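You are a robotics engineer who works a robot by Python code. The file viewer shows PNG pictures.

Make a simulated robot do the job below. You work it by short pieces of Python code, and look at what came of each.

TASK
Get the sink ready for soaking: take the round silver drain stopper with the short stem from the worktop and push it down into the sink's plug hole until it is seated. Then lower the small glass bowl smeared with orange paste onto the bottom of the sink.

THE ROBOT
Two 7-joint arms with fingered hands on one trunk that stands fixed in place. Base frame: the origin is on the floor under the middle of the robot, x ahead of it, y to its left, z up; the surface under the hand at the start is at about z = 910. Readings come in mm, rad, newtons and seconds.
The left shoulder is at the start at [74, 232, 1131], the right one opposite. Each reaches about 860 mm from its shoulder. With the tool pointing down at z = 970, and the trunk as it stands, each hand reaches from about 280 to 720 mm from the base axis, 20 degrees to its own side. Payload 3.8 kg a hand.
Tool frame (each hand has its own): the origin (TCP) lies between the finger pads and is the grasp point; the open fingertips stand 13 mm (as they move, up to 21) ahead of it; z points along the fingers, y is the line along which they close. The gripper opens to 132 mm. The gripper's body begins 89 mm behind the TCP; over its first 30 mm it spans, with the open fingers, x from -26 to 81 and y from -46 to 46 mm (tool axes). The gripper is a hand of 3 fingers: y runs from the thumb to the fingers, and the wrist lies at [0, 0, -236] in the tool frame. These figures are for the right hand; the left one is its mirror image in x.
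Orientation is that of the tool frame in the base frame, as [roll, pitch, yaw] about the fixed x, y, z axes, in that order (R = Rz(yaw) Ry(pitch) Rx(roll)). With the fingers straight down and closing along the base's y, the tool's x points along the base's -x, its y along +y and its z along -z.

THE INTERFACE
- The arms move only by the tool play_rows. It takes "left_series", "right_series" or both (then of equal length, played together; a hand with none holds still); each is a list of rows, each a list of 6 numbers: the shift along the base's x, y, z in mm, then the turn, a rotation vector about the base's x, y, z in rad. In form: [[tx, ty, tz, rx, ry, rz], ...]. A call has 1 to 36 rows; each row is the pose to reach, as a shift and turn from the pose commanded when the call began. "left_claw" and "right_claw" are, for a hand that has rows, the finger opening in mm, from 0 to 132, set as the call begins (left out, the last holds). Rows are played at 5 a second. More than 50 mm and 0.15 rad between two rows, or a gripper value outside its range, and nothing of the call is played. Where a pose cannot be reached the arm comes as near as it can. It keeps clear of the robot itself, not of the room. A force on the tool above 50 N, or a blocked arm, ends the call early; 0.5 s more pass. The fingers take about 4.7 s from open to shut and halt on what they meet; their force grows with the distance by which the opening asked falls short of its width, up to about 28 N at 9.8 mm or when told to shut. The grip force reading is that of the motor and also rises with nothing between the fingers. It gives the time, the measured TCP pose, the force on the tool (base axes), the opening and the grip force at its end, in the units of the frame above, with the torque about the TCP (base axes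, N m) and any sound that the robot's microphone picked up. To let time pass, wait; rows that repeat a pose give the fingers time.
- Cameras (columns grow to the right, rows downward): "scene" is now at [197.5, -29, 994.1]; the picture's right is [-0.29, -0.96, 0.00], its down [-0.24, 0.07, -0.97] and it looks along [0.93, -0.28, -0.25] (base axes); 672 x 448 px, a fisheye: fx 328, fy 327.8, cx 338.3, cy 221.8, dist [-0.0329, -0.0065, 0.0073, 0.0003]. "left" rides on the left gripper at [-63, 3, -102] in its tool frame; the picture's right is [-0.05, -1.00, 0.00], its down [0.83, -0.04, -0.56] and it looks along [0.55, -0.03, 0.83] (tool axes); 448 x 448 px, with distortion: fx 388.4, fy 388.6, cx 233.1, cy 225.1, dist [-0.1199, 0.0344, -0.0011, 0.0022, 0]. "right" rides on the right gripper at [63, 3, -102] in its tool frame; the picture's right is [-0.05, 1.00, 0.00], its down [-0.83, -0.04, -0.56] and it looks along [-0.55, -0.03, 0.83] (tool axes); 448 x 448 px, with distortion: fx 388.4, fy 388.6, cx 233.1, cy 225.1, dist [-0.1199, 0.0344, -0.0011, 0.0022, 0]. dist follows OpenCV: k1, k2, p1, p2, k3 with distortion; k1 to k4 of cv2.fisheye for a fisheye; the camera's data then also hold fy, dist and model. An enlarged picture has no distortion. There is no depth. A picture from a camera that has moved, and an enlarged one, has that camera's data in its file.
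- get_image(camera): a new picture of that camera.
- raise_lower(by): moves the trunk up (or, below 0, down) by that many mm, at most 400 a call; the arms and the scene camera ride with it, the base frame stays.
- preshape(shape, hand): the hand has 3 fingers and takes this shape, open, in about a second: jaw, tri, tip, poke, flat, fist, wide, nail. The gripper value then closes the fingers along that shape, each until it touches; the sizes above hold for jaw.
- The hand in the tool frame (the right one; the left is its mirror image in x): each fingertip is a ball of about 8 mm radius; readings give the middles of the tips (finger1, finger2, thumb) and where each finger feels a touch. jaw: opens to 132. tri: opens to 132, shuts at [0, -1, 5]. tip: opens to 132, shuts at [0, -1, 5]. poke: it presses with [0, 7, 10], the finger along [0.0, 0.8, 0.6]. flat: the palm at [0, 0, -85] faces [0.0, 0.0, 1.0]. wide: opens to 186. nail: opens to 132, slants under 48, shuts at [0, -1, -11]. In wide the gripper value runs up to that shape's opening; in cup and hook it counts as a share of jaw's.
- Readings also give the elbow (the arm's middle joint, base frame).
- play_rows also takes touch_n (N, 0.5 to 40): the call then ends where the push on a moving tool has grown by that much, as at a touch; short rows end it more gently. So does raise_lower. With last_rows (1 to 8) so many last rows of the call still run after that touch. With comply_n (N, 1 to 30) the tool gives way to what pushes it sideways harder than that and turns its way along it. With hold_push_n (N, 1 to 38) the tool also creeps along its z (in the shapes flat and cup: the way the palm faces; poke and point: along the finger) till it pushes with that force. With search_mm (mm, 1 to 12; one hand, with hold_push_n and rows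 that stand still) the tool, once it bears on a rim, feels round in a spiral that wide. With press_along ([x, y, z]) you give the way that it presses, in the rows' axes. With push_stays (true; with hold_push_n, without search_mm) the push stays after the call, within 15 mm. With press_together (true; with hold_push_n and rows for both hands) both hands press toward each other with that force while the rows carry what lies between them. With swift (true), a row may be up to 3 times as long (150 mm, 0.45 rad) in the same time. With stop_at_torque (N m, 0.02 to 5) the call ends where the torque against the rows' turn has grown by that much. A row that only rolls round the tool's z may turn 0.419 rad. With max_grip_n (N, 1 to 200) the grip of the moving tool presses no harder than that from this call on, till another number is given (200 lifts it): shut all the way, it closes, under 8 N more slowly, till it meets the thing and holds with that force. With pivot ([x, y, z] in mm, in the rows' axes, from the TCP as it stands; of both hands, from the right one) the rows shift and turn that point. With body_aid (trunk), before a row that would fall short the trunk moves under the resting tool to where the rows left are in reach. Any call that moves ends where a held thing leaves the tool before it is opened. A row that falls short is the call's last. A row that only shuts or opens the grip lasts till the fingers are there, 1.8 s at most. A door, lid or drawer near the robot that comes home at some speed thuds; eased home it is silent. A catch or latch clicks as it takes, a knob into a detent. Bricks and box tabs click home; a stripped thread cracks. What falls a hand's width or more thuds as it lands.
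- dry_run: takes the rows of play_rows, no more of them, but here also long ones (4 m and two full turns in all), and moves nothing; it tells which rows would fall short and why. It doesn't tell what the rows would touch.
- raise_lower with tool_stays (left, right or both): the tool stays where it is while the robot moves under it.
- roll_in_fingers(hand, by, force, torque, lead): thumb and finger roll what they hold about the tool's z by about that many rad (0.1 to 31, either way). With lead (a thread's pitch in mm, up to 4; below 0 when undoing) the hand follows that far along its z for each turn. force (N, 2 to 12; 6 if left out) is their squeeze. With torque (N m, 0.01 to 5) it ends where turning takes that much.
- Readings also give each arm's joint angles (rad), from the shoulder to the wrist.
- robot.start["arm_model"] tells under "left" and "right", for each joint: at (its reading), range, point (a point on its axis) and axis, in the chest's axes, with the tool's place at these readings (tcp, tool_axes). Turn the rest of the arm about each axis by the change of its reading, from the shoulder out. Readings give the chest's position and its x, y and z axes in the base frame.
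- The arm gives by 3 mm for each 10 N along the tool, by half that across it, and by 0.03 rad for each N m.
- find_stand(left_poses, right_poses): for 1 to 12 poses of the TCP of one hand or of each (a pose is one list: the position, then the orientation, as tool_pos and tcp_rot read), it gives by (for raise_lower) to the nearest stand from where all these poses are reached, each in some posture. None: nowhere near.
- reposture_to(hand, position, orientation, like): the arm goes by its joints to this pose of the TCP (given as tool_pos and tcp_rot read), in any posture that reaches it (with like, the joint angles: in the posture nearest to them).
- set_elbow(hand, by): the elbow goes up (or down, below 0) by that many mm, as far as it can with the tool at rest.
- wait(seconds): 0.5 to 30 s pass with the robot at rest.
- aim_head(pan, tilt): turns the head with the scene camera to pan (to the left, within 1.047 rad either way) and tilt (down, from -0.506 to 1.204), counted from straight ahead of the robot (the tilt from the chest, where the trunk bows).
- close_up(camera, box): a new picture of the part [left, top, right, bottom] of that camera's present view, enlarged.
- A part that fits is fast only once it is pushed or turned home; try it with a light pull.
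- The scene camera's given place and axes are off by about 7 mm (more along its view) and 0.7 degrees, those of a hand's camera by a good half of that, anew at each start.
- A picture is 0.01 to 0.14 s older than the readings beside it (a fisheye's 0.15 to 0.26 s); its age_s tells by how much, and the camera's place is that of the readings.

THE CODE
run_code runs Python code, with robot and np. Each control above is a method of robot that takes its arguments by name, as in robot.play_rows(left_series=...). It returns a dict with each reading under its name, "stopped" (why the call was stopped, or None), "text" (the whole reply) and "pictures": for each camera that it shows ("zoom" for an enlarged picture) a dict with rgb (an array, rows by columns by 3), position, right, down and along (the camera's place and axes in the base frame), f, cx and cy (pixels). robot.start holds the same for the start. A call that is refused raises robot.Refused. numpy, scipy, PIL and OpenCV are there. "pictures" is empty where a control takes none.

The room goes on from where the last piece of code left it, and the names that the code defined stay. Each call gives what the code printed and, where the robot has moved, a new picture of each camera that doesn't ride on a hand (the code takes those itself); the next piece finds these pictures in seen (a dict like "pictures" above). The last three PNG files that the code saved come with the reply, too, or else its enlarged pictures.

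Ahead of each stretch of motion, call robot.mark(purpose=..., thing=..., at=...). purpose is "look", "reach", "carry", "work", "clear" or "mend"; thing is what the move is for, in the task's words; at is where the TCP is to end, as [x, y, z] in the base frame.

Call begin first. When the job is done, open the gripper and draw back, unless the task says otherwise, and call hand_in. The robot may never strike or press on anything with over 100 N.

Request:
begin()

```text
The code runs in /workdir/runs/start0.
clock: 0.0
left_tool_pos: [500.9, 72.7, 1088.5]
left_tcp_rot: [3.141, 0.0, -3.14]
left_contact_force: [-0.1, -0.1, -0.8]
left_ft_torque: [0.02, 0.0, 0.02]
left_gripper_width: 131.7
left_grip_force: 0.1
left_shape: jaw
left_fingertips: [[-11.9, 74.0, 5.3], [12.1, 73.8, 4.3], [-0.3, -75.2, 4.6]]
left_joint angles: [2.386, 0.906, -1.51, 1.491, -1.084, 1.656, -0.475]
left_elbow: [342.2, 322.3, 1284.0]
right_tool_pos: [376.0, -225.9, 1195.0]
right_tcp_rot: [3.141, -0.001, 3.141]
right_contact_force: [-0.8, 0.2, -0.2]
right_ft_torque: [-0.02, 0.0, 0.01]
right_gripper_width: 131.7
right_grip_force: 0.0
right_shape: jaw
right_fingertips: [[12.0, 73.9, 5.4], [-11.9, 73.7, 5.2], [-0.2, -75.3, 4.3]]
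right_joint angles: [0.164, 2.56, 0.738, 1.662, -0.597, 1.696, 2.278]
right_elbow: [143.9, -400.8, 1370.3]
trunk travel left (down, up): [-411.0, 70.0]
chest position: [29.3, -0.3, 1112.9]
chest axes: [[0.9256, 0.0, -0.3784], [0.0, 1.0, 0.0], [0.3784, 0.0, 0.9256]]
head pan, tilt: [-0.291, 0.257]
at 0 s; pictures: scene
```

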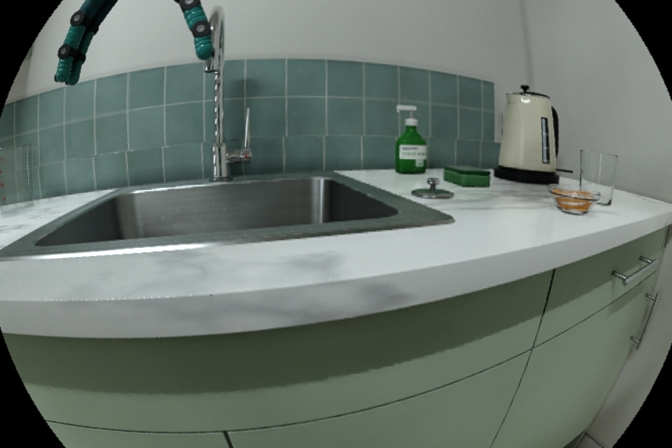

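```python
from PIL import Image
import cv2
print(robot.start.keys())
for k,v in robot.start.items():
    if k not in('pictures','text'): print(k,v)
def save(p,name): Image.fromarray(p['rgb']).save(name)
pics={}
for c in ['scene','left','right']:
    r=robot.get_image(camera=c); p=r['pictures'][c]; pics[c]=p
    print(c,{k:v for k,v in p.items() if k!='rgb'})
    if c!='scene': save(p,c+'0.png')
r=robot.close_up(camera='scene',box=[390,130,630,260]); p=r['pictures']['zoom']; save(p,'z0.png'); print({k:v for k,v in p.items() if k!='rgb'}, p['rgb'].shape)
```

```text
dict_keys(['stopped', 'text', 'clock', 'left_tool_pos', 'left_tcp_rot', 'left_contact_force', 'left_ft_torque', 'left_gripper_width', 'left_grip_force', 'left_shape', 'left_fingertips', 'left_joint angles', 'left_elbow', 'right_tool_pos', 'right_tcp_rot', 'right_contact_force', 'right_ft_torque', 'right_gripper_width', 'right_grip_force', 'right_shape', 'right_fingertips', 'right_joint angles', 'right_elbow', 'trunk travel left (down, up)', 'chest position', 'chest axes', 'head pan, tilt', 'pictures', 'arm_model'])
stopped None
clock 0.0
left_tool_pos [500.9, 72.7, 1088.5]
left_tcp_rot [3.141, 0.0, -3.14]
left_contact_force [-0.1, -0.1, -0.8]
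left_ft_torque [0.02, 0.0, 0.02]
left_gripper_width 131.7
left_grip_force 0.1
left_shape jaw
left_fingertips [[-11.9, 74.0, 5.3], [12.1, 73.8, 4.3], [-0.3, -75.2, 4.6]]
left_joint angles [2.386, 0.906, -1.51, 1.491, -1.084, 1.656, -0.475]
left_elbow [342.2, 322.3, 1284.0]
right_tool_pos [376.0, -225.9, 1195.0]
right_tcp_rot [3.141, -0.001, 3.141]
right_contact_force [-0.8, 0.2, -0.2]
right_ft_torque [-0.02, 0.0, 0.01]
right_gripper_width 131.7
right_grip_force 0.0
right_shape jaw
right_fingertips [[12.0, 73.9, 5.4], [-11.9, 73.7, 5.2], [-0.2, -75.3, 4.3]]
right_joint angles [0.164, 2.56, 0.738, 1.662, -0.597, 1.696, 2.278]
right_elbow [143.9, -400.8, 1370.3]
trunk travel left (down, up) [-411.0, 70.0]
chest position [29.3, -0.3, 1112.9]
chest axes [[0.9256, 0.0, -0.3784], [0.0, 1.0, 0.0], [0.3784, 0.0, 0.9256]]
head pan, tilt [-0.291, 0.257]
arm_model {'left': {'at': [2.38656, 0.90495, -1.50988, 1.48981, -1.0835, 1.65597, -0.47386], 'range': [[-1.15192, 2.96706], [-0.40143, 2.56563], [-2.56563, 2.56563], [0.03491, 2.51327], [-2.86234, 2.86234], [-2.00713, 2.00713], [-3.00197, 3.00197]], 'point': [[20.0, 173.9, 0.0], [34.0, 232.5, 33.7], [88.5, 267.9, 105.3], [225.9, 323.4, 278.0], [278.8, 252.0, 323.4], [357.5, 72.7, 374.3], [378.3, 72.7, 323.4]], 'axis': [[0.0, -0.9553, -0.2955], [-0.7283, -0.2025, 0.6547], [-0.5637, -0.3664, -0.7403], [0.7507, 0.1468, -0.6442], [-0.3892, 0.8862, -0.2515], [0.8233, 0.4571, 0.3366], [-0.3787, 0.0004, 0.9255]], 'slides': [False, False, False, False, False, False, False], 'tcp': [447.0, 72.6, 155.5], 'tool_axes': [[-0.9255, -0.0008, -0.3787], [-0.0006, 1.0, -0.0007], [0.3787, -0.0004, -0.9255]]}, 'right': {'at': [0.16476, 2.55987, 0.73897, 1.66208, -0.5976, 1.69646, 2.27765], 'range': [[-1.15192, 2.96706], [-0.40143, 2.56563], [-2.56563, 2.56563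], [0.03491, 2.51327], [-2.86234, 2.86234], [-2.00713, 2.00713], [-3.00197, 3.00197]], 'point': [[20.0, -173.9, 0.0], [23.3, -242.8, 0.3], [13.3, -296.2, 80.3], [8.8, -403.1, 281.2], [69.4, -356.4, 345.1], [201.1, -226.0, 426.4], [221.9, -226.0, 375.5]], 'axis': [[0.0, -0.9553, 0.2955], [-0.9865, -0.0484, -0.1566], [-0.1042, -0.552, 0.8273], [-0.7579, 0.5827, 0.2933], [0.6508, 0.6443, 0.4017], [-0.6012, 0.7604, -0.2457], [0.3785, 0.0002, -0.9256]], 'slides': [False, False, False, False, False, False, False], 'tcp': [290.6, -226.0, 207.6], 'tool_axes': [[-0.9256, 0.0, -0.3785], [-0.0001, 1.0, 0.0002], [0.3785, 0.0002, -0.9256]]}}
scene {'position': array([197.5, -29. , 994.1]), 'right': array([-0.2868, -0.958 ,  0.    ]), 'down': array([-0.2433,  0.0728, -0.9672]), 'along': array([ 0.9266, -0.2774, -0.254 ]), 'f': 328.0, 'cx': 338.3, 'cy': 221.8, 'fy': 327.8, 'dist': array([-0.0329, -0.0065,  0.0073,  0.0003]), 'model': 'fisheye', 'age_s': 0.229}
left {'position': array([ 566.3,   75.9, 1190.2]), 'right': array([ 0.0541, -0.9985,  0.0024]), 'down': array([-0.8306, -0.0437,  0.5551]), 'along': array([-0.5542, -0.032 , -0.8318]), 'f': 388.4, 'cx': 233.1, 'cy': 225.1, 'fy': 388.6, 'dist': array([-0.1199,  0.0344, -0.0011,  0.0022,  0.    ]), 'model': 'radial', 'age_s': 0.034}
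right {'position': array([ 313.5, -221.8, 1297.5]), 'right': array([0.0522, 0.9987, 0.001 ]), 'down': array([ 0.83  , -0.044 ,  0.5561]), 'along': array([ 0.5554, -0.0282, -0.8311]), 'f': 388.4, 'cx': 233.1, 'cy': 225.1, 'fy': 388.6, 'dist': array([-0.1199,  0.0344, -0.0011,  0.0022,  0.    ]), 'model': 'radial', 'age_s': 0.049}
{'position': array([197.5, -29. , 994.1]), 'right': array([-0.2868, -0.958 ,  0.    ]), 'down': array([-0.2433,  0.0728, -0.9672]), 'along': array([ 0.9266, -0.2774, -0.254 ]), 'f': 557.1, 'cx': -89.0, 'cy': 407.9, 'age_s': 0.229} (672, 672, 3)
at 0 s; pictures: left0.png, right0.png, z0.png
```

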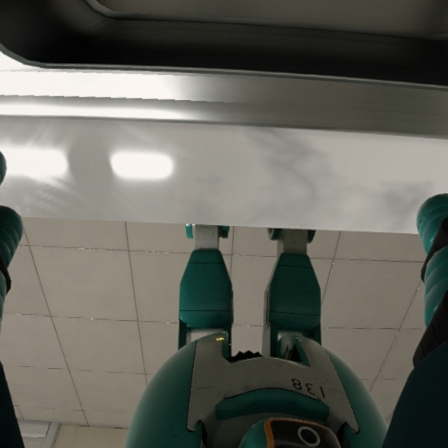

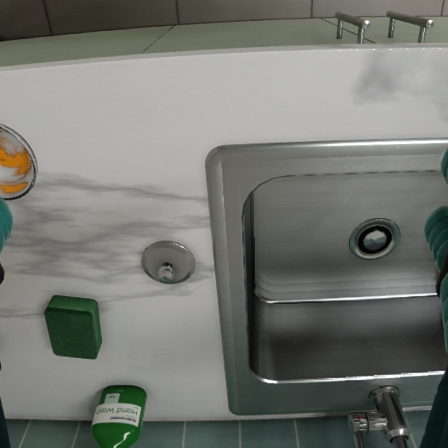

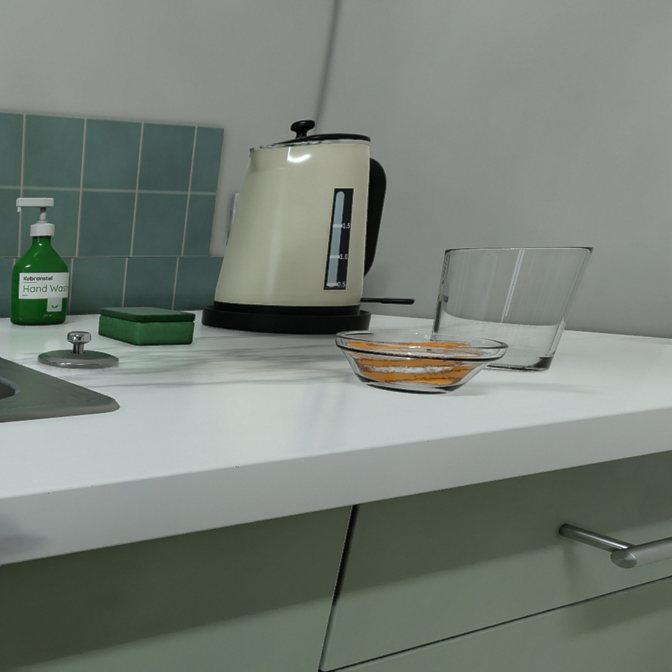

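```python
def zoom(cam,box,name):
    r=robot.close_up(camera=cam,box=box); p=r['pictures']['zoom']; save(p,name); print(name,{k:v for k,v in p.items() if k!='rgb'}, p['rgb'].shape); return p
zs_r=zoom('right',[128,222,208,302],'a.png')
zd_r=zoom('right',[335,198,415,278],'b.png')
zs_s=zoom('scene',[402,158,462,218],'c.png')
```

```text
a.png {'position': array([ 313.5, -221.8, 1297.5]), 'right': array([0.0522, 0.9987, 0.001 ]), 'down': array([ 0.83  , -0.044 ,  0.5561]), 'along': array([ 0.5554, -0.0282, -0.8311]), 'f': 2129.3, 'cx': 585.4, 'cy': 18.4, 'age_s': 0.049} (448, 448, 3)
b.png {'position': array([ 313.5, -221.8, 1297.5]), 'right': array([0.0522, 0.9987, 0.001 ]), 'down': array([ 0.83  , -0.044 ,  0.5561]), 'along': array([ 0.5554, -0.0282, -0.8311]), 'f': 2071.5, 'cx': -547.3, 'cy': 152.6, 'age_s': 0.049} (448, 448, 3)
c.png {'position': array([197.5, -29. , 994.1]), 'right': array([-0.2868, -0.958 ,  0.    ]), 'down': array([-0.2433,  0.0728, -0.9672]), 'along': array([ 0.9266, -0.2774, -0.254 ]), 'f': 2506.8, 'cx': -417.9, 'cy': 611.9, 'age_s': 0.229} (672, 672, 3)
at 0 s; pictures: a.png, b.png, c.png
```

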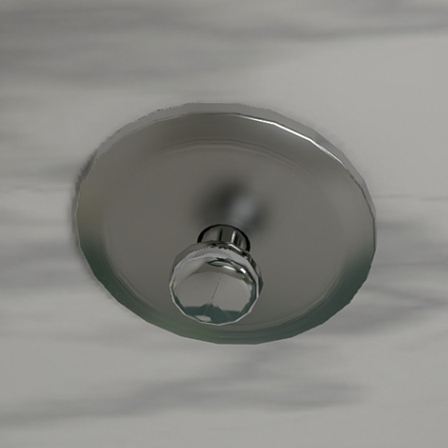

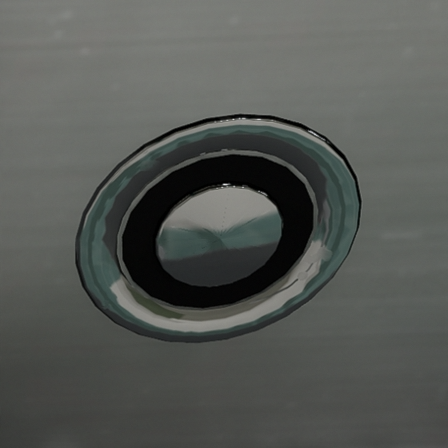

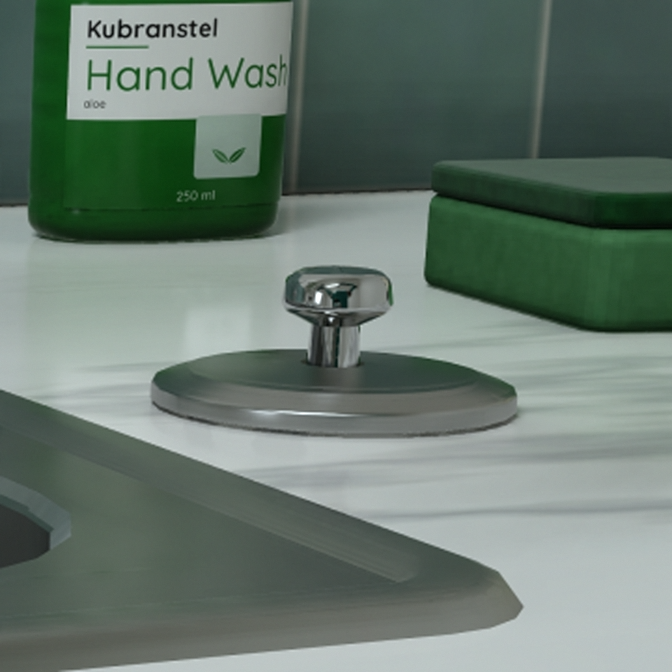

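```python
def ray(p,u,v):
    f=p['f']; fy=p.get('fy',f)
    K=np.array([[f,0,p['cx']],[0,fy,p['cy']],[0,0,1.]])
    pt=np.array([[[u,v]]],float)
    m=p.get('model')
    if m=='fisheye': x,y=cv2.fisheye.undistortPoints(pt,K,np.array(p['dist'],float)).ravel()
    elif m=='radial': x,y=cv2.undistortPoints(pt,K,np.array(p['dist'],float)).ravel()
    else: x,y=(u-p['cx'])/f,(v-p['cy'])/fy
    d=x*p['right']+y*p['down']+p['along']
    return np.array(p['position'],float), d/np.linalg.norm(d)
def onz(p,u,v,z):
    o,d=ray(p,u,v); return o+d*(z-o[2])/d[2]
def tri(*obs):
    A=np.zeros((3,3));b=np.zeros(3);rs=[]
    for p,u,v in obs:
        o,d=ray(p,u,v);M=np.eye(3)-np.outer(d,d);A+=M;b+=M@o;rs.append((o,M))
    X=np.linalg.solve(A,b)
    return X,[round(float(np.linalg.norm(M@(X-o))),2) for o,M in rs]
def proj(p,X):
    X=np.atleast_2d(X).astype(float)-p['position']
    c=np.stack([X@p['right'],X@p['down'],X@p['along']],1)
    f=p['f']; fy=p.get('fy',f)
    K=np.array([[f,0,p['cx']],[0,fy,p['cy']],[0,0,1.]])
    m=p.get('model')
    if m=='fisheye': return cv2.fisheye.projectPoints(c[None],np.zeros(3),np.zeros(3),K,np.array(p['dist'],float))[0].reshape(-1,2)
    if m=='radial': return cv2.projectPoints(c,np.zeros(3),np.zeros(3),K,np.array(p['dist'],float))[0].reshape(-1,2)
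    return np.stack([c[:,0]/c[:,2]*f+p['cx'],c[:,1]/c[:,2]*fy+p['cy']],1)
np.set_printoptions(precision=2,suppress=True)
print('knob top',tri((zs_r,214,290),(zs_s,339,269)))
for uv in [(77,215),(376,230),(226,104),(226,344)]: print(onz(zs_r,*uv,913))
print('scene base', onz(zs_s,335,437,910))
# sink
R0=pics['right']
for uv in [(206,146),(230,414),(448,139),(244,190),(252,378),(440,170),(440,372)]: print('rim',uv,onz(R0,*uv,912))
for z in [800,780,760,740,720]:
    print(z,'drain',onz(zd_r,218,229,z),np.linalg.norm(onz(zd_r,76,250,z)-onz(zd_r,361,205,z)), 'bottom corner',onz(R0,258,298,z),onz(R0,430,295,z))
zb_s=zoom('scene',[540,160,620,240],'a.png')
zb_r=zoom('right',[0,115,90,205],'b.png')
zk_r=zoom('right',[200,130,448,378],'c.png')
```

```text
knob top (array([ 629.59, -318.83,  932.55]), [3.92, 3.92])
[ 618.92 -355.25  913.  ]
[ 627.05 -286.61  913.  ]
[ 589.17 -316.17  913.  ]
[ 660.53 -326.65  913.  ]
scene base [ 584.11 -286.1   910.  ]
rim (206, 146) [ 469.3  -258.26  912.  ]
rim (230, 414) [ 990.77 -262.98  912.  ]
rim (448, 139) [472.24   1.58 912.  ]
rim (244, 190) [ 524.26 -220.14  912.  ]
rim (252, 378) [ 878.69 -219.69  912.  ]
rim (440, 170) [509.15   1.15 912.  ]
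rim (440, 372) [891.62 101.67 912.  ]
800 drain [685.17 -13.56 800.  ] 82.74300624273963 bottom corner [ 803.52 -202.79  800.  ] [817.92 110.63 800.  ]
780 drain [700.11  -5.19 780.  ] 86.06935825249802 bottom corner [ 823.21 -202.02  780.  ] [838.2  123.99 780.  ]
760 drain [715.05   3.18 760.  ] 89.39571026225642 bottom corner [ 842.91 -201.26  760.  ] [858.48 137.35 760.  ]
740 drain [729.99  11.56 740.  ] 92.7220622720148 bottom corner [ 862.61 -200.49  740.  ] [878.75 150.72 740.  ]
720 drain [744.94  19.93 720.  ] 96.04841428177315 bottom corner [ 882.31 -199.73  720.  ] [899.03 164.08 720.  ]
a.png {'position': array([197.5, -29. , 994.1]), 'right': array([-0.29, -0.96,  0.  ]), 'down': array([-0.24,  0.07, -0.97]), 'along': array([ 0.93, -0.28, -0.25]), 'f': 1291.1, 'cx': -929.4, 'cy': 460.7, 'age_s': 0.229} (672, 672, 3)
b.png {'position': array([ 313.5, -221.8, 1297.5]), 'right': array([0.05, 1.  , 0.  ]), 'down': array([ 0.83, -0.04,  0.56]), 'along': array([ 0.56, -0.03, -0.83]), 'f': 1728.2, 'cx': 1096.8, 'cy': 527.4, 'age_s': 0.049} (448, 448, 3)
c.png {'position': array([ 313.5, -221.8, 1297.5]), 'right': array([0.05, 1.  , 0.  ]), 'down': array([ 0.83, -0.04,  0.56]), 'along': array([ 0.56, -0.03, -0.83]), 'f': 669.2, 'cx': 58.5, 'cy': 170.1, 'age_s': 0.049} (448, 448, 3)
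at 0 s; pictures: a.png, b.png, c.png
```

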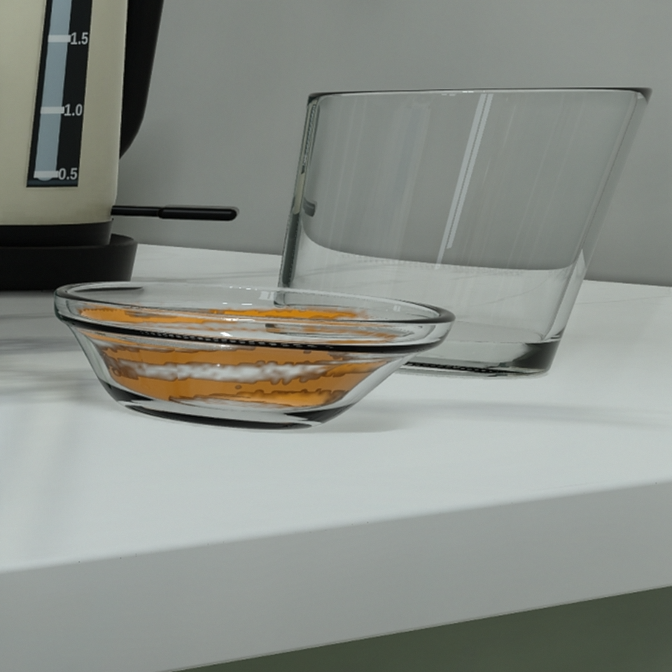

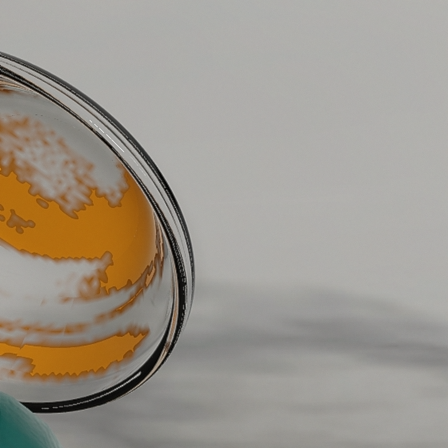

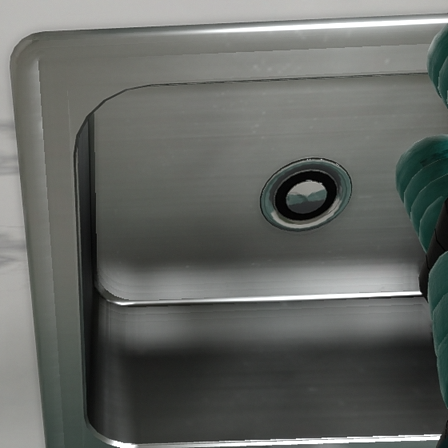

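```python
zf_s=zoom('scene',[120,0,320,200],'a.png')
zf_r=zoom('right',[330,330,448,448],'b.png')
S0=pics['scene']
print('faucet base',tri((S0,221,180),(R0,384,397)))
print('sink corner',tri((S0,456,221),(R0,207,147)))
from scipy.spatial.transform import Rotation as Rot
for z in [780,760]:
    for yaw in [np.pi, np.pi+0.4, np.pi/2, -np.pi/2]:
        r=robot.find_stand(right_poses=[[720,5,z,np.pi,0,yaw]]); print(z,yaw,r['text'])
```

```text
a.png {'position': array([197.5, -29. , 994.1]), 'right': array([-0.29, -0.96,  0.  ]), 'down': array([-0.24,  0.07, -0.97]), 'along': array([ 0.93, -0.28, -0.25]), 'f': 675.7, 'cx': 707.3, 'cy': 716.9, 'age_s': 0.229} (672, 672, 3)
b.png {'position': array([ 313.5, -221.8, 1297.5]), 'right': array([0.05, 1.  , 0.  ]), 'down': array([ 0.83, -0.04,  0.56]), 'along': array([ 0.56, -0.03, -0.83]), 'f': 1309.4, 'cx': -329.4, 'cy': -359.2, 'age_s': 0.049} (448, 448, 3)
faucet base (array([973.44,  23.79, 903.24]), [1.87, 1.87])
sink corner (array([ 476.89, -253.77,  906.14]), [5.59, 5.59])
780 3.141592653589793 by: None
780 3.541592653589793 by: None
780 1.5707963267948966 by: None
780 -1.5707963267948966 by: None
760 3.141592653589793 by: None
760 3.541592653589793 by: None
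760 1.5707963267948966 by: None
760 -1.5707963267948966 by: None
at 0 s; pictures: scene, a.png, b.png
```

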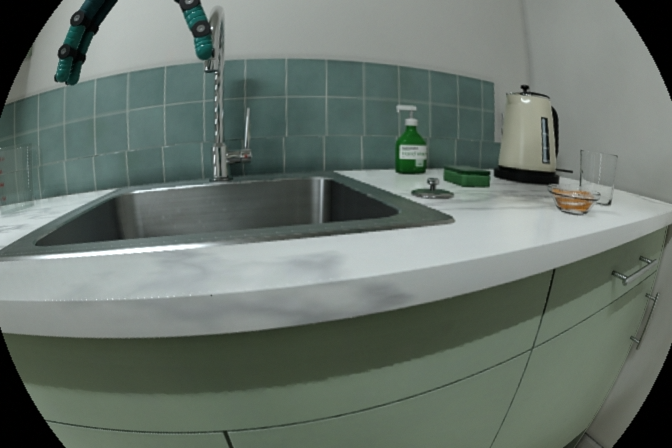

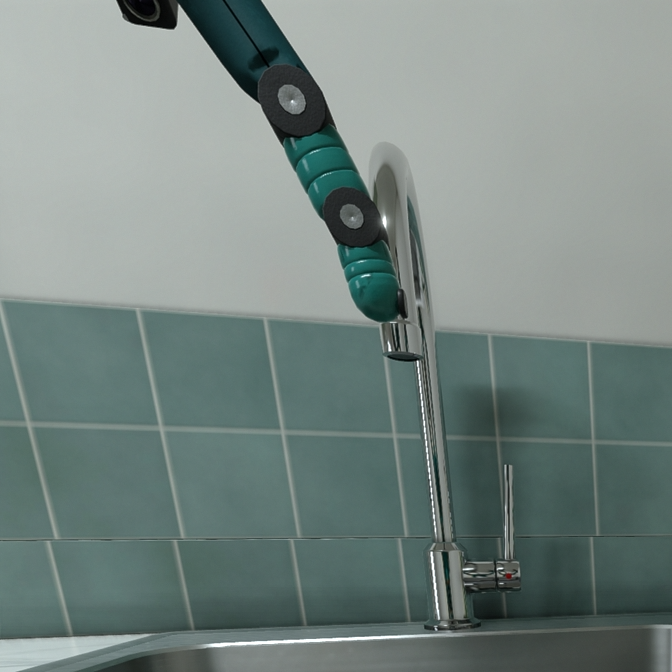

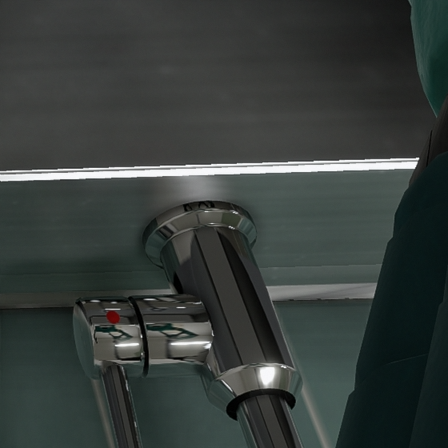

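```python
Rdown=Rot.from_euler('xyz',[np.pi,0,np.pi])
def ori(tilt_deg,az_deg=0,spin_deg=0):
    # spin about the tool's own axis, then lean fingers forward by tilt toward azimuth az
    return Rot.from_euler('z',az_deg,degrees=True)*Rot.from_euler('y',-tilt_deg,degrees=True)*Rot.from_euler('z',spin_deg,degrees=True)*Rdown
print(ori(30,0).as_matrix())
for t in [10,15,20,25,30,40]:
    for az in [0,20]:
        e=ori(t,az).as_euler('xyz')
        out=[robot.find_stand(right_poses=[[x,5,z,*e]])['text'] for x,z in [(700,790),(720,765),(740,745)]]
        print(t,az,out)
print(robot.find_stand(right_poses=[[627,-319,930,*ori(0).as_euler('xyz')]])['text'])
print(robot.find_stand(right_poses=[[627,-319,930,*ori(25).as_euler('xyz')]])['text'])
o,d=ray(zf_s,402,357)
for x in [700,740,780,820]: print(o+d*(x-o[0])/d[0])
print('spout dia px',np.arccos(ray(zf_s,382,345)[1]@ray(zf_s,422,345)[1]),'pipe',np.arccos(ray(zf_s,430,520)[1]@ray(zf_s,452,520)[1]))
```

```text
[[-0.87  0.    0.5 ]
 [ 0.    1.    0.  ]
 [-0.5   0.   -0.87]]
10 0 ['by: None', 'by: None', 'by: None']
10 20 ['by: None', 'by: None', 'by: None']
15 0 ['by: None', 'by: None', 'by: None']
15 20 ['by: None', 'by: None', 'by: None']
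20 0 ['by: None', 'by: None', 'by: None']
20 20 ['by: -200.0', 'by: None', 'by: None']
25 0 ['by: -100.0', 'by: -200.0', 'by: None']
25 20 ['by: -200.0', 'by: -200.0', 'by: -300.0']
30 0 ['by: -100.0', 'by: -300.0', 'by: -300.0']
30 20 ['by: -200.0', 'by: -200.0', 'by: -300.0']
40 0 ['by: -400.0', 'by: -400.0', 'by: -300.0']
40 20 ['by: -200.0', 'by: -300.0', 'by: -300.0']
by: 0.0
by: 0.0
[ 700.     20.44 1104.77]
[ 740.     24.38 1113.58]
[ 780.     28.32 1122.39]
[ 820.     32.25 1131.2 ]
spout dia px 0.04483205565263021 pipe 0.02734270890671723
at 0 s; pictures: scene
```

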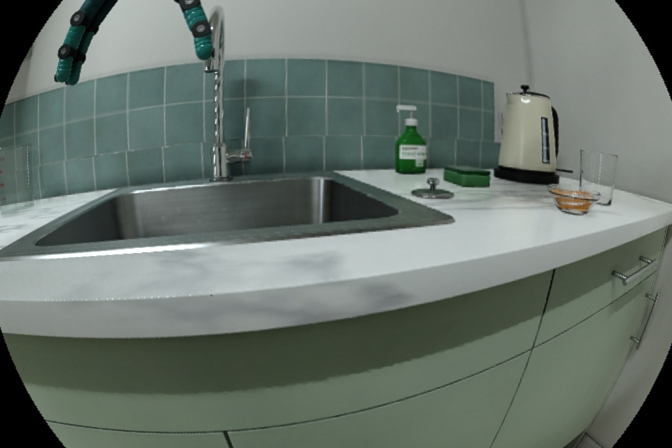

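```python
zl_s=zoom('scene',[0,130,180,310],'a.png')
zl_l=zoom('left',[0,0,200,200],'b.png')
zc_r=zoom('right',[225,260,345,390],'c.png')
L0=pics['left']
for uv in [(0,115),(448,137),(60,67),(440,88),(0,52),(30,218),(400,232)]: print(uv,onz(L0,*uv,912))
for z in [760,740,720,700]: print(z,[onz(L0,*uv,z) for uv in [(130,17),(440,38),(88,0)]])
# stopper profile from the scene zoom
C=np.array([627,-319.])
def onplane(p,u,v,C):
    o,d=ray(p,u,v); n=np.r_[C-o[:2],0]; n/=np.linalg.norm(n); t=((np.r_[C,0]-o)@n)/(d@n); X=o+t*d
    return np.array([np.cross(n,X-np.r_[C,0])[2],X[2]])
for nm,uv in dict(top=(339,269),bandtopL=(286,280),bandbotL=(285,306),bandR=(393,292),stemtopL=(308,323),stemR=(360,340),stembot=(307,362),discL=(151,381),discLb=(151,400),discR=(517,393),discRb=(517,412)).items(): print(nm,onplane(zs_s,*uv,C))
```

```text
a.png {'position': array([197.5, -29. , 994.1]), 'right': array([-0.29, -0.96,  0.  ]), 'down': array([-0.24,  0.07, -0.97]), 'along': array([ 0.93, -0.28, -0.25]), 'f': 477.2, 'cx': 924.3, 'cy': 341.3, 'age_s': 0.229} (672, 672, 3)
b.png {'position': array([ 566.3,   75.9, 1190.2]), 'right': array([ 0.05, -1.  ,  0.  ]), 'down': array([-0.83, -0.04,  0.56]), 'along': array([-0.55, -0.03, -0.83]), 'f': 791.0, 'cx': 515.5, 'cy': 497.1, 'age_s': 0.034} (448, 448, 3)
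c.png {'position': array([ 313.5, -221.8, 1297.5]), 'right': array([0.05, 1.  , 0.  ]), 'down': array([ 0.83, -0.04,  0.56]), 'along': array([ 0.56, -0.03, -0.83]), 'f': 1286.5, 'cx': 47.2, 'cy': -115.8, 'age_s': 0.049} (448, 448, 3)
(0, 115) [471.46 247.11 912.  ]
(448, 137) [471.42 -96.39 912.  ]
(60, 67) [507.32 193.74 912.  ]
(440, 88) [507.62 -77.55 912.  ]
(0, 52) [517.07 235.83 912.  ]
(30, 218) [378.91 244.24 912.  ]
(400, 232) [381.28 -83.49 912.  ]
760 [array([526.53, 177.5 , 760.  ]), array([ 526.98, -144.75,  760.  ]), array([541.59, 219.17, 760.  ])]
740 [array([524.69, 182.22, 740.  ]), array([ 525.16, -155.01,  740.  ]), array([540.44, 225.83, 740.  ])]
720 [array([522.84, 186.95, 720.  ]), array([ 523.33, -165.27,  720.  ]), array([539.3 , 232.49, 720.  ])]
700 [array([520.99, 191.67, 700.  ]), array([ 521.5 , -175.53,  700.  ]), array([538.15, 239.15, 700.  ])]
top [  5.35 933.83]
bandtopL [ 15.28 931.28]
bandbotL [ 15.12 926.11]
bandR [ -5.16 929.69]
stemtopL [ 10.47 922.9 ]
stemR [  0.33 919.95]
stembot [ 10.11 915.09]
discL [ 40.4  909.75]
discLb [ 40.18 905.84]
discR [-29.81 910.87]
discRb [-30.15 907.12]
at 0 s; pictures: a.png, b.png, c.png
```

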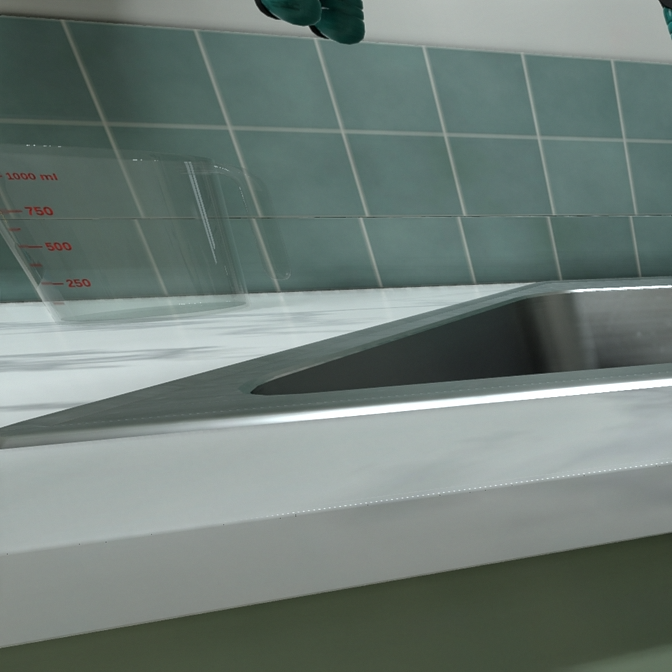

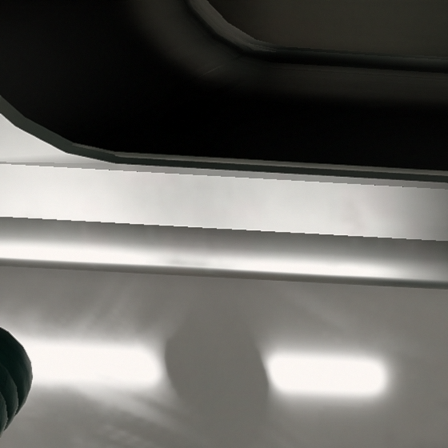

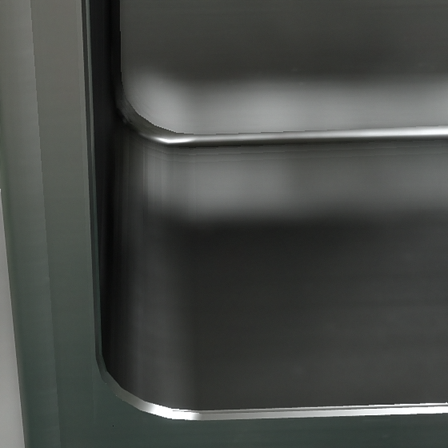

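```python
st=robot.start
def cur(r,h='right'): return np.array(r[h+'_tool_pos'],float), Rot.from_euler('xyz',r[h+'_tcp_rot'])
P0,Q0=cur(st)
def row(P,Q,Pf,Qf): return [*map(float,np.array(P)-Pf),*map(float,(Q*Qf.inv()).as_rotvec())]
for t,az in [(0,0),(22,20),(25,20),(28,20),(32,20),(28,35)]:
    r=robot.dry_run(right_series=[row([627,-319,935],ori(t,az),P0,Q0),row([700,-50,980],ori(t,az),P0,Q0),row([730,10,760],ori(t,az),P0,Q0)])
    print(t,az,r['text'])
for t in [20,22,24,26,28,30,33]:
    print(t,[(az,robot.find_stand(right_poses=[[732,12,758,*ori(t,az).as_euler('xyz')]])['text']) for az in [10,20,30]])
```

```text
0 0 right hand would fall short: row 1, 2, 3 (row 1: joint 2 at its end (1 is at the shoulder); short by 117.0 mm and 0.0 rad; no clear posture reaches the last pose from here; with body_aid the robot looks for a place from which the rows are in reach)
right fingertips at the last pose, as now bent (base frame): [[719.0, 84.0, 755.0], [743.0, 84.0, 755.0], [731.0, -65.0, 756.0]]
22 20 right hand would fall short: row 2, 3 (row 2: joint 1, 2 at its end (1 is at the shoulder); short by 235.0 mm and 0.0 rad; the last pose is in reach with the trunk moved by -50.0 mm; with body_aid the robot looks for a place from which the rows are in reach)
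right fingertips at the last pose, as now bent (base frame): [[697.0, 76.0, 751.0], [718.0, 84.0, 760.0], [758.0, -60.0, 757.0]]
25 20 right hand would fall short: row 2, 3 (row 2: joint 1, 2 at its end (1 is at the shoulder); short by 217.0 mm and 0.0 rad; another posture of the arm reaches the last pose; with body_aid the robot looks for a place from which the rows are in reach)
right fingertips at the last pose, as now bent (base frame): [[697.0, 76.0, 751.0], [718.0, 84.0, 761.0], [758.0, -60.0, 757.0]]
28 20 right hand would fall short: row 2, 3 (row 2: joint 1, 2 at its end (1 is at the shoulder); short by 203.0 mm and 0.0 rad; another posture of the arm reaches the last pose; with body_aid the robot looks for a place from which the rows are in reach)
right fingertips at the last pose, as now bent (base frame): [[698.0, 77.0, 750.0], [718.0, 84.0, 761.0], [758.0, -60.0, 757.0]]
32 20 right hand would fall short: row 2, 3 (row 2: joint 1, 2 at its end (1 is at the shoulder); short by 184.0 mm and 0.0 rad; another posture of the arm reaches the last pose; with body_aid the robot looks for a place from which the rows are in reach)
right fingertips at the last pose, as now bent (base frame): [[698.0, 77.0, 750.0], [718.0, 84.0, 762.0], [759.0, -60.0, 757.0]]
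28 35 right hand would fall short: row 2, 3 (row 2: joint 1, 2 at its end (1 is at the shoulder); short by 202.0 mm and 0.0 rad; another posture of the arm reaches the last pose; with body_aid the robot looks for a place from which the rows are in reach)
right fingertips at the last pose, as now bent (base frame): [[682.0, 66.0, 750.0], [699.0, 78.0, 761.0], [775.0, -50.0, 757.0]]
20 [(10, 'by: None'), (20, 'by: None'), (30, 'by: None')]
22 [(10, 'by: None'), (20, 'by: None'), (30, 'by: None')]
24 [(10, 'by: None'), (20, 'by: None'), (30, 'by: None')]
26 [(10, 'by: -300.0'), (20, 'by: -200.0'), (30, 'by: -200.0')]
28 [(10, 'by: -200.0'), (20, 'by: -200.0'), (30, 'by: -200.0')]
30 [(10, 'by: -200.0'), (20, 'by: -200.0'), (30, 'by: -200.0')]
33 [(10, 'by: -200.0'), (20, 'by: -300.0'), (30, 'by: -300.0')]
at 0 s; pictures: scene
```

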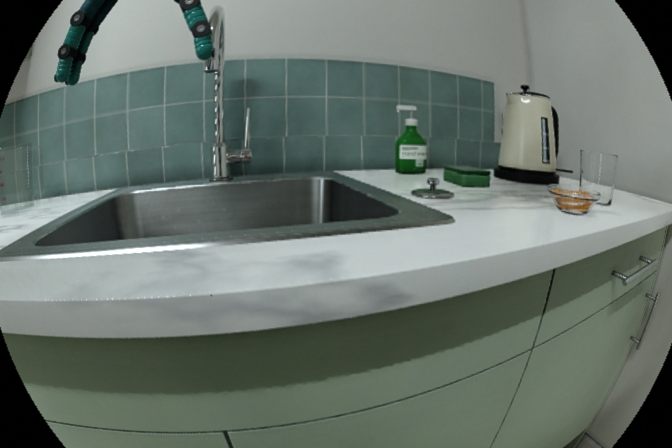

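```python
from scipy.optimize import least_squares
AM=st['arm_model']
def chest(r): return np.array(r['chest position'],float), np.array(r['chest axes'],float).T
CH=chest(st)
def fk(q,h='right',ch=None):
    ch=ch or CH
    m=AM[h]; R=np.eye(3); t=np.zeros(3); pts=[]
    for i in range(7):
        p=np.array(m['point'][i]); a=np.array(m['axis'][i])
        pts.append(R@p+t)
        Ri=Rot.from_rotvec(a*(q[i]-m['at'][i])).as_matrix()
        t=R@(p-Ri@p)+t; R=R@Ri
    tcp=R@np.array(m['tcp'])+t; Rt=R@np.array(m['tool_axes']).T
    return ch[0]+ch[1]@tcp, Rot.from_matrix(ch[1]@Rt), np.array([ch[0]+ch[1]@p for p in pts])
q0=np.array(st['right_joint angles'])
p,Q,pts=fk(q0); print(p,Q.as_euler('xyz'),pts)
rng=np.array(AM['right']['range'])
def ik(P,Q,qi,h='right',ch=None,ez=None,w=0.3):
    def res(q):
        p,R,pts=fk(q,h,ch)
        r=[*(p-P),*(200*(R*Q.inv()).as_rotvec()),*(w*(q-qi))]
        if ez is not None: r.append(0.1*(pts[3][2]-ez))
        return r
    s=least_squares(res,np.clip(qi,rng[:,0]+.02,rng[:,1]-.02),bounds=(rng[:,0],rng[:,1]))
    p,R,pts=fk(s.x,h,ch)
    return s.x,np.linalg.norm(p-P),pts[3],pts[5]
np.random.seed(0)
for name,P in [('drain',[730,10,762]),('above',[730,10,980]),('grasp',[627,-319,935]),('pre',[600,-329,1010])]:
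    print(name)
    for qi in [np.array([2.0,0.9,-1.3,1.2,-1.0,1.4,-0.4]),np.array([1.5,1.3,-0.5,1.2,-0.6,1.4,1.0])]:
        print('  ',ik(np.array(P),ori(25,20),qi))
```

```text
[ 376.96 -226.4  1194.7 ] [ 3.14 -0.    3.14] [[  47.81 -174.2  1105.33]
 [  50.96 -243.1  1104.36]
 [  72.03 -296.49 1182.19]
 [ 144.02 -403.38 1369.8 ]
 [ 224.38 -356.74 1405.9 ]
 [ 377.2  -226.49 1431.09]
 [ 377.13 -226.47 1376.1 ]]
drain
   (array([ 1.84,  0.23, -1.72,  0.47, -1.4 ,  0.83,  1.9 ]), np.float64(0.0017073336769801476), array([ 385.04, -162.42, 1061.48]), array([636.09, -24.14, 976.23]))
   (array([ 1.77,  0.23, -1.41,  0.47, -1.72,  0.91,  1.9 ]), np.float64(0.0007052596322178571), array([ 382.98, -166.68, 1047.19]), array([636.09, -24.14, 976.23]))
above
   (array([ 2.19,  0.43, -1.68,  0.7 , -1.3 ,  1.12,  1.95]), np.float64(0.0009471795234265628), array([ 389.03, -192.6 , 1193.62]), array([ 636.09,  -24.14, 1194.23]))
   (array([ 2.07,  0.42, -1.31,  0.7 , -1.65,  1.26,  1.96]), np.float64(0.0004938240282572677), array([ 394.52, -197.84, 1164.33]), array([ 636.09,  -24.14, 1194.23]))
grasp
   (array([ 1.86,  1.43, -1.47,  1.61, -1.48,  1.02,  1.83]), np.float64(0.0010953973614855775), array([ 268.3 , -488.11, 1182.22]), array([ 533.09, -353.14, 1149.23]))
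   (array([ 1.44,  1.33, -0.84,  1.59, -1.69,  1.28,  1.82]), np.float64(0.0005116686629331112), array([ 271.72, -493.43, 1111.51]), array([ 533.09, -353.14, 1149.23]))
pre
   (array([ 1.98,  1.54, -1.43,  1.67, -1.4 ,  1.17,  1.81]), np.float64(0.0009922402082171767), array([ 240.5 , -499.72, 1209.19]), array([ 506.09, -363.14, 1224.23]))
   (array([ 1.52,  1.44, -0.78,  1.66, -1.59,  1.41,  1.83]), np.float64(0.00045471554664699553), array([ 254.47, -504.23, 1145.5 ]), array([ 506.09, -363.14, 1224.23]))
at 0 s; pictures: none, as the robot has not moved
```

```python
def camat(P,Q):
    R=Q.as_matrix(); p=dict(pics['right']); R0m=Q0.as_matrix(); T=R@R0m.T
    p['position']=np.array(P)+T@(pics['right']['position']-P0)
    for k in ['right','down','along']: p[k]=T@pics['right'][k]
    return p
Qg=ori(25,20); zt=Qg.as_matrix()[:,2]
Pg=np.array([625,-321,932.])
for back in [100,130,160]:
    Pp=Pg-back*zt; c=camat(Pp,Qg); print(back,Pp,proj(c,[[728,10,742],Pg,[510,-480,930]]))
Pp=Pg-120*zt
qp=ik(Pp,Qg,np.array([1.6,1.44,-0.9,1.66,-1.5,1.41,1.83]))[0]; print(qp)
for s in np.linspace(0,1,9):
    p,R,pts=fk(q0+s*(qp-q0)); print(round(s,2),p,R.as_matrix()[:,2],pts[3])
# other things near
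print('sponge',[onz(R0,*uv,940) for uv in [(46,310),(97,312),(97,358),(53,354)]])
print('kettle',onz(S0,527,183,907),'glass',onz(S0,598,206,907),'bowl',onz(S0,575,214,907))
```

```text
100 [ 585.29 -335.45 1022.63] [[  453.84   125.22]
 [  231.32   110.15]
 [-1077.95 -1351.18]]
130 [ 573.37 -339.79 1049.82] [[ 443.23  117.49]
 [ 231.53   94.87]
 [-333.17 -537.99]]
160 [ 561.46 -344.13 1077.01] [[ 433.55  110.49]
 [ 231.69   82.7 ]
 [-141.16 -332.7 ]]
[ 1.62  1.54 -0.86  1.71 -1.49  1.41  1.83]
0.0 [ 376.96 -226.4  1194.7 ] [-0.  0. -1.] [ 144.02 -403.38 1369.8 ]
0.12 [ 395.7  -294.38 1206.24] [ 0.13  0.04 -0.99] [ 114.39 -441.96 1351.98]
0.25 [ 409.87 -355.37 1202.15] [ 0.24  0.07 -0.97] [  95.8  -476.85 1323.98]
0.38 [ 425.52 -402.4  1182.58] [ 0.3   0.1  -0.95] [  90.42 -505.92 1289.62]
0.5 [ 446.87 -430.14 1151.78] [ 0.34  0.13 -0.93] [  98.94 -527.26 1253.36]
0.62 [ 475.18 -435.91 1116.3 ] [ 0.36  0.16 -0.92] [ 120.45 -539.34 1219.82]
0.75 [ 508.75 -420.06 1082.85] [ 0.37  0.17 -0.91] [ 152.52 -541.16 1193.22]
0.88 [ 544.07 -385.79 1056.67] [ 0.38  0.17 -0.91] [ 191.48 -532.42 1176.89]
1.0 [ 577.34 -338.35 1040.76] [ 0.4   0.14 -0.91] [ 232.85 -513.49 1172.87]
sponge [array([ 677.19, -494.36,  940.  ]), array([ 682.5 , -423.25,  940.  ]), array([ 780.51, -450.01,  940.  ]), array([ 770.9 , -516.74,  940.  ])]
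kettle [ 746.17 -686.01  907.  ] glass [ 487.98 -613.58  907.  ] bowl [ 458.39 -472.44  907.  ]
at 0 s; pictures: none, as the robot has not moved
```

```python
Qg=ori(25,25); zt=Qg.as_matrix()[:,2]
Pp=Pg-120*zt
qp=ik(Pp,Qg,np.array([1.65,1.44,-0.95,1.66,-1.5,1.41,1.83]))[0]
robot.mark(purpose='reach',thing='round silver drain stopper',at=[float(v) for v in Pg])
r=robot.reposture_to(hand='right',position=[float(v) for v in Pp],orientation=[float(v) for v in Qg.as_euler('xyz')],like=[float(v) for v in qp])
print(r['text'])
R1=robot.get_image(camera='right')['pictures']['right']; save(R1,'a.png'); r1=r
```

```text
clock: 3.5
left_tool_pos: [500.9, 72.8, 1088.3]
left_tcp_rot: [3.141, 0.0, -3.139]
left_contact_force: [0.5, -0.3, 0.7]
left_ft_torque: [0.0, 0.01, -0.05]
left_gripper_width: 131.7
left_grip_force: 0.0
left_shape: jaw
left_fingertips: [[-11.9, 74.0, 5.3], [12.1, 73.8, 4.3], [-0.3, -75.2, 4.6]]
left_joint angles: [2.382, 0.904, -1.511, 1.491, -1.084, 1.653, -0.475]
left_elbow: [342.2, 325.1, 1286.5]
right_tool_pos: [579.2, -342.4, 1041.3]
right_tcp_rot: [-3.139, 0.434, -2.702]
right_contact_force: [0.5, -0.1, 1.0]
right_ft_torque: [0.0, -0.03, 0.0]
right_gripper_width: 131.7
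right_grip_force: 0.1
right_shape: jaw
right_fingertips: [[12.0, 73.9, 5.4], [-11.9, 73.7, 5.2], [-0.2, -75.3, 4.3]]
right_joint angles: [1.604, 1.538, -0.853, 1.665, -1.449, 1.405, 1.698]
right_elbow: [230.9, -511.7, 1170.8]
trunk travel left (down, up): [-411.0, 70.0]
chest position: [27.8, -0.8, 1112.7]
chest axes: [[0.9265, 0.0001, -0.3764], [-0.0001, 1.0, 0.0], [0.3764, 0.0, 0.9265]]
head pan, tilt: [-0.291, 0.257]
at 4 s; pictures: scene, a.png
```

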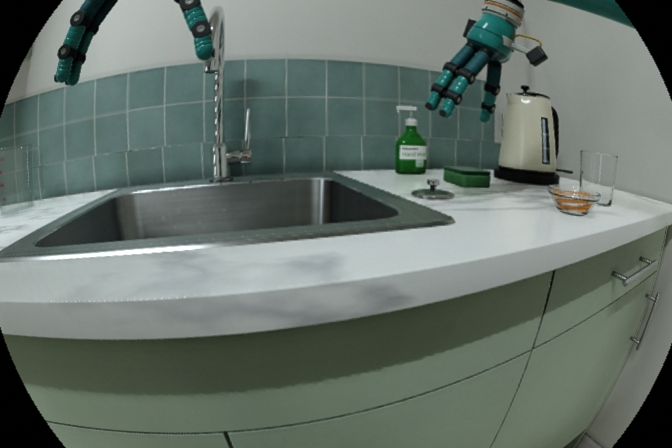

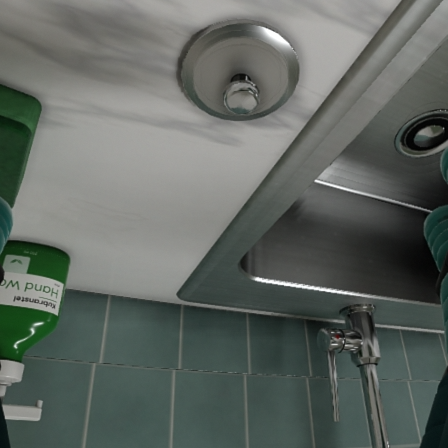

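```python
zs_r1=zoom('right',[170,5,310,145],'a.png')
zd_r1=zoom('right',[373,95,448,170],'b.png')
zh_s1=zoom('scene',[400,40,570,210],'c.png')
```

```text
a.png {'position': array([ 486.4, -381.4, 1107.2]), 'right': array([-0.38,  0.92,  0.02]), 'down': array([0.49, 0.18, 0.85]), 'along': array([ 0.78,  0.34, -0.52]), 'f': 1171.9, 'cx': 203.3, 'cy': 690.6, 'age_s': 0.055} (448, 448, 3)
b.png {'position': array([ 486.4, -381.4, 1107.2]), 'right': array([-0.38,  0.92,  0.02]), 'down': array([0.49, 0.18, 0.85]), 'along': array([ 0.78,  0.34, -0.52]), 'f': 2110.5, 'cx': -771.7, 'cy': 745.0, 'age_s': 0.055} (448, 448, 3)
c.png {'position': array([197.6, -29. , 995.2]), 'right': array([-0.29, -0.96,  0.  ]), 'down': array([-0.24,  0.07, -0.97]), 'along': array([ 0.93, -0.28, -0.25]), 'f': 789.9, 'cx': -150.9, 'cy': 673.2, 'age_s': 0.235} (672, 672, 3)
at 4 s; pictures: a.png, b.png, c.png
```

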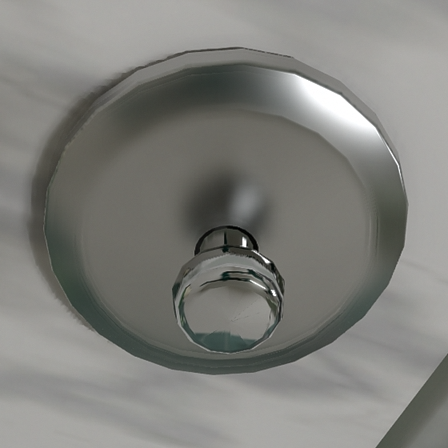

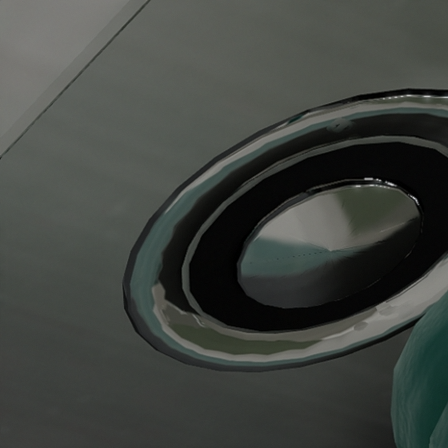

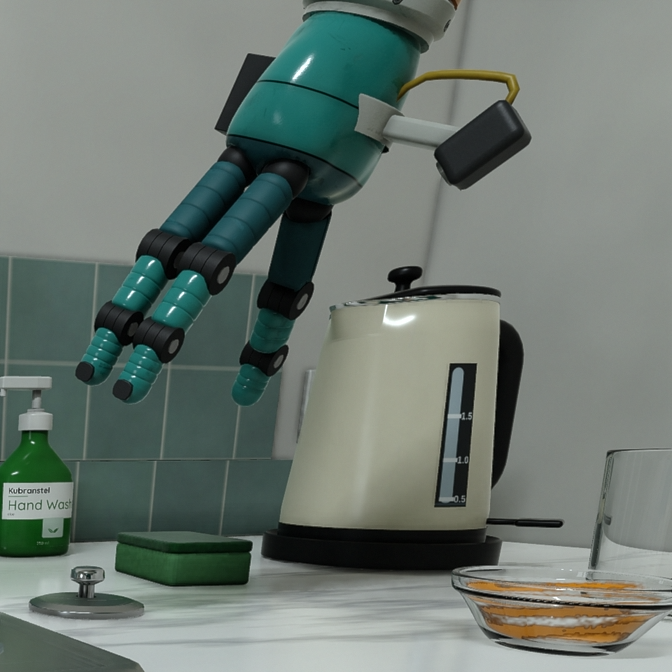

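```python
print('knob top',tri((zs_r,214,292),(zs_r1,230,316)))
print('knob top scene+r1',tri((zs_s,339,269),(zs_r1,230,316)))
print('drain dome',tri((zd_r,221,234),(zd_r1,331,250)))
print('drain black ring',tri((zd_r,218,231),(zd_r1,324,236)))
print('sink far corner',tri((R0,232,413),(R1,179,296)))
def tips(r,h='right'):
    P,Q=cur(r,h); return P+Q.apply(np.array(r[h+'_fingertips']))
print(proj(zh_s1,tips(r1)))
print(proj(zf_s,tips(st,'left')))
# disc outline -> size by height
for z in [905,910,915]:
    a=[onz(zs_r1,*uv,z) for uv in [(45,215),(407,212)]]; b=[onz(zs_r,*uv,z) for uv in [(77,218),(376,230)]]
    print(z,(a[0]+a[1])/2,np.linalg.norm(a[0]-a[1]),(b[0]+b[1])/2,np.linalg.norm(b[0]-b[1]))
```

```text
knob top (array([ 616.63, -318.85,  942.65]), [1.38, 1.38])
knob top scene+r1 (array([ 624.93, -313.53,  932.85]), [2.46, 2.46])
drain dome (array([722.45,   7.6 , 752.11]), [0.47, 0.47])
drain black ring (array([723.64,   8.09, 747.42]), [1.31, 1.31])
sink far corner (array([ 973.47, -257.13,  917.08]), [2.81, 2.81])
[[145.13 387.97]
 [106.37 369.19]
 [253.63 393.51]]
[[ -85.    257.23]
 [-150.38  221.78]
 [ 404.82  290.03]]
905 [ 621.   -316.01  905.  ] 72.00215146225328 [ 629.87 -323.08  905.  ] 70.62575579684705
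910 [ 617.68 -317.62  910.  ] 70.22168283064462 [ 625.84 -321.79  910.  ] 69.72606464019928
915 [ 614.35 -319.24  915.  ] 68.44121419903588 [ 621.81 -320.5   915.  ] 68.82637348355154
at 4 s; pictures: none, as the robot has not moved
```

```python
from scipy.spatial.transform import Slerp
from scipy.interpolate import CubicSpline
CMD=[Pp.copy(),Qg]
def brief(r):
    for k in ['clock','stopped','right_tool_pos','right_tcp_rot','right_contact_force','right_ft_torque','right_gripper_width','right_grip_force','right_fingertips','right_joint angles','right_elbow','chest position']: print(k,r.get(k))
    known=set(st.keys())
    for k in r:
        if k not in known: print('*',k,r[k])
def mkrows(wps,n,Q=None):
    Pf,Qf=CMD; Q=Q if Q is not None else Qf
    W=np.array([Pf]+[np.array(w,float) for w in wps]); s=np.r_[0,np.cumsum(np.linalg.norm(np.diff(W,axis=0),axis=1)+1e-6)]; s/=s[-1]
    cs=CubicSpline(s,W,bc_type='natural'); rv=(Q*Qf.inv()).as_rotvec()
    u=np.arange(1,n+1)/n; u=0.35*u+0.65*(3*u**2-2*u**3)
    return [[*map(float,cs(a)-Pf),*map(float,rv*a)] for a in u],W[-1],Q
def go(wps,n,Q=None,**kw):
    rows,P,Q=mkrows(wps,n,Q)
    r=robot.play_rows(right_series=rows,**kw)
    if r['stopped'] is None and 'hold_push_n' not in kw: CMD[:]=[P,Q]
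    else: CMD[:]=[cur(r)[0],Q]
    brief(r); return r
Kn=np.array([621,-317,930.5]); Pg=Kn-Qg.apply([0,1.7,4.7])
r2=go([Pg-36*zt],14,right_claw=46)
R2=robot.get_image(camera='right')['pictures']['right']; save(R2,'a.png')
zs_r2=zoom('right',[100,40,370,310],'b.png')
zs_s2=zoom('scene',[395,125,480,210],'c.png')
```

```text
clock 6.7
stopped None
right_tool_pos [605.3, -325.2, 967.0]
right_tcp_rot [-3.14, 0.432, -2.704]
right_contact_force [0.5, 0.9, -0.9]
right_ft_torque [0.0, -0.04, 0.02]
right_gripper_width 45.9
right_grip_force 0.0
right_fingertips [[11.6, 31.3, 3.8], [-12.2, 30.6, 4.4], [-0.1, -32.2, 3.9]]
right_joint angles [1.506, 1.438, -0.902, 1.642, -1.557, 1.271, 1.721]
right_elbow [251.8, -502.8, 1141.5]
chest position [27.9, -0.8, 1112.6]
* right joints allow a turn about the tool's z of [1.222, -4.712]
b.png {'position': array([ 513.6, -364.9, 1033.4]), 'right': array([-0.38,  0.93,  0.02]), 'down': array([0.49, 0.18, 0.85]), 'along': array([ 0.78,  0.33, -0.52]), 'f': 619.2, 'cx': 221.7, 'cy': 308.3, 'age_s': 0.035} (448, 448, 3)
c.png {'position': array([197.7, -29. , 995.1]), 'right': array([-0.29, -0.96,  0.  ]), 'down': array([-0.24,  0.07, -0.97]), 'along': array([ 0.93, -0.28, -0.25]), 'f': 2189.4, 'cx': -382.6, 'cy': 735.9, 'age_s': 0.215} (672, 672, 3)
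at 7 s; pictures: scene, a.png, b.png, c.png
```

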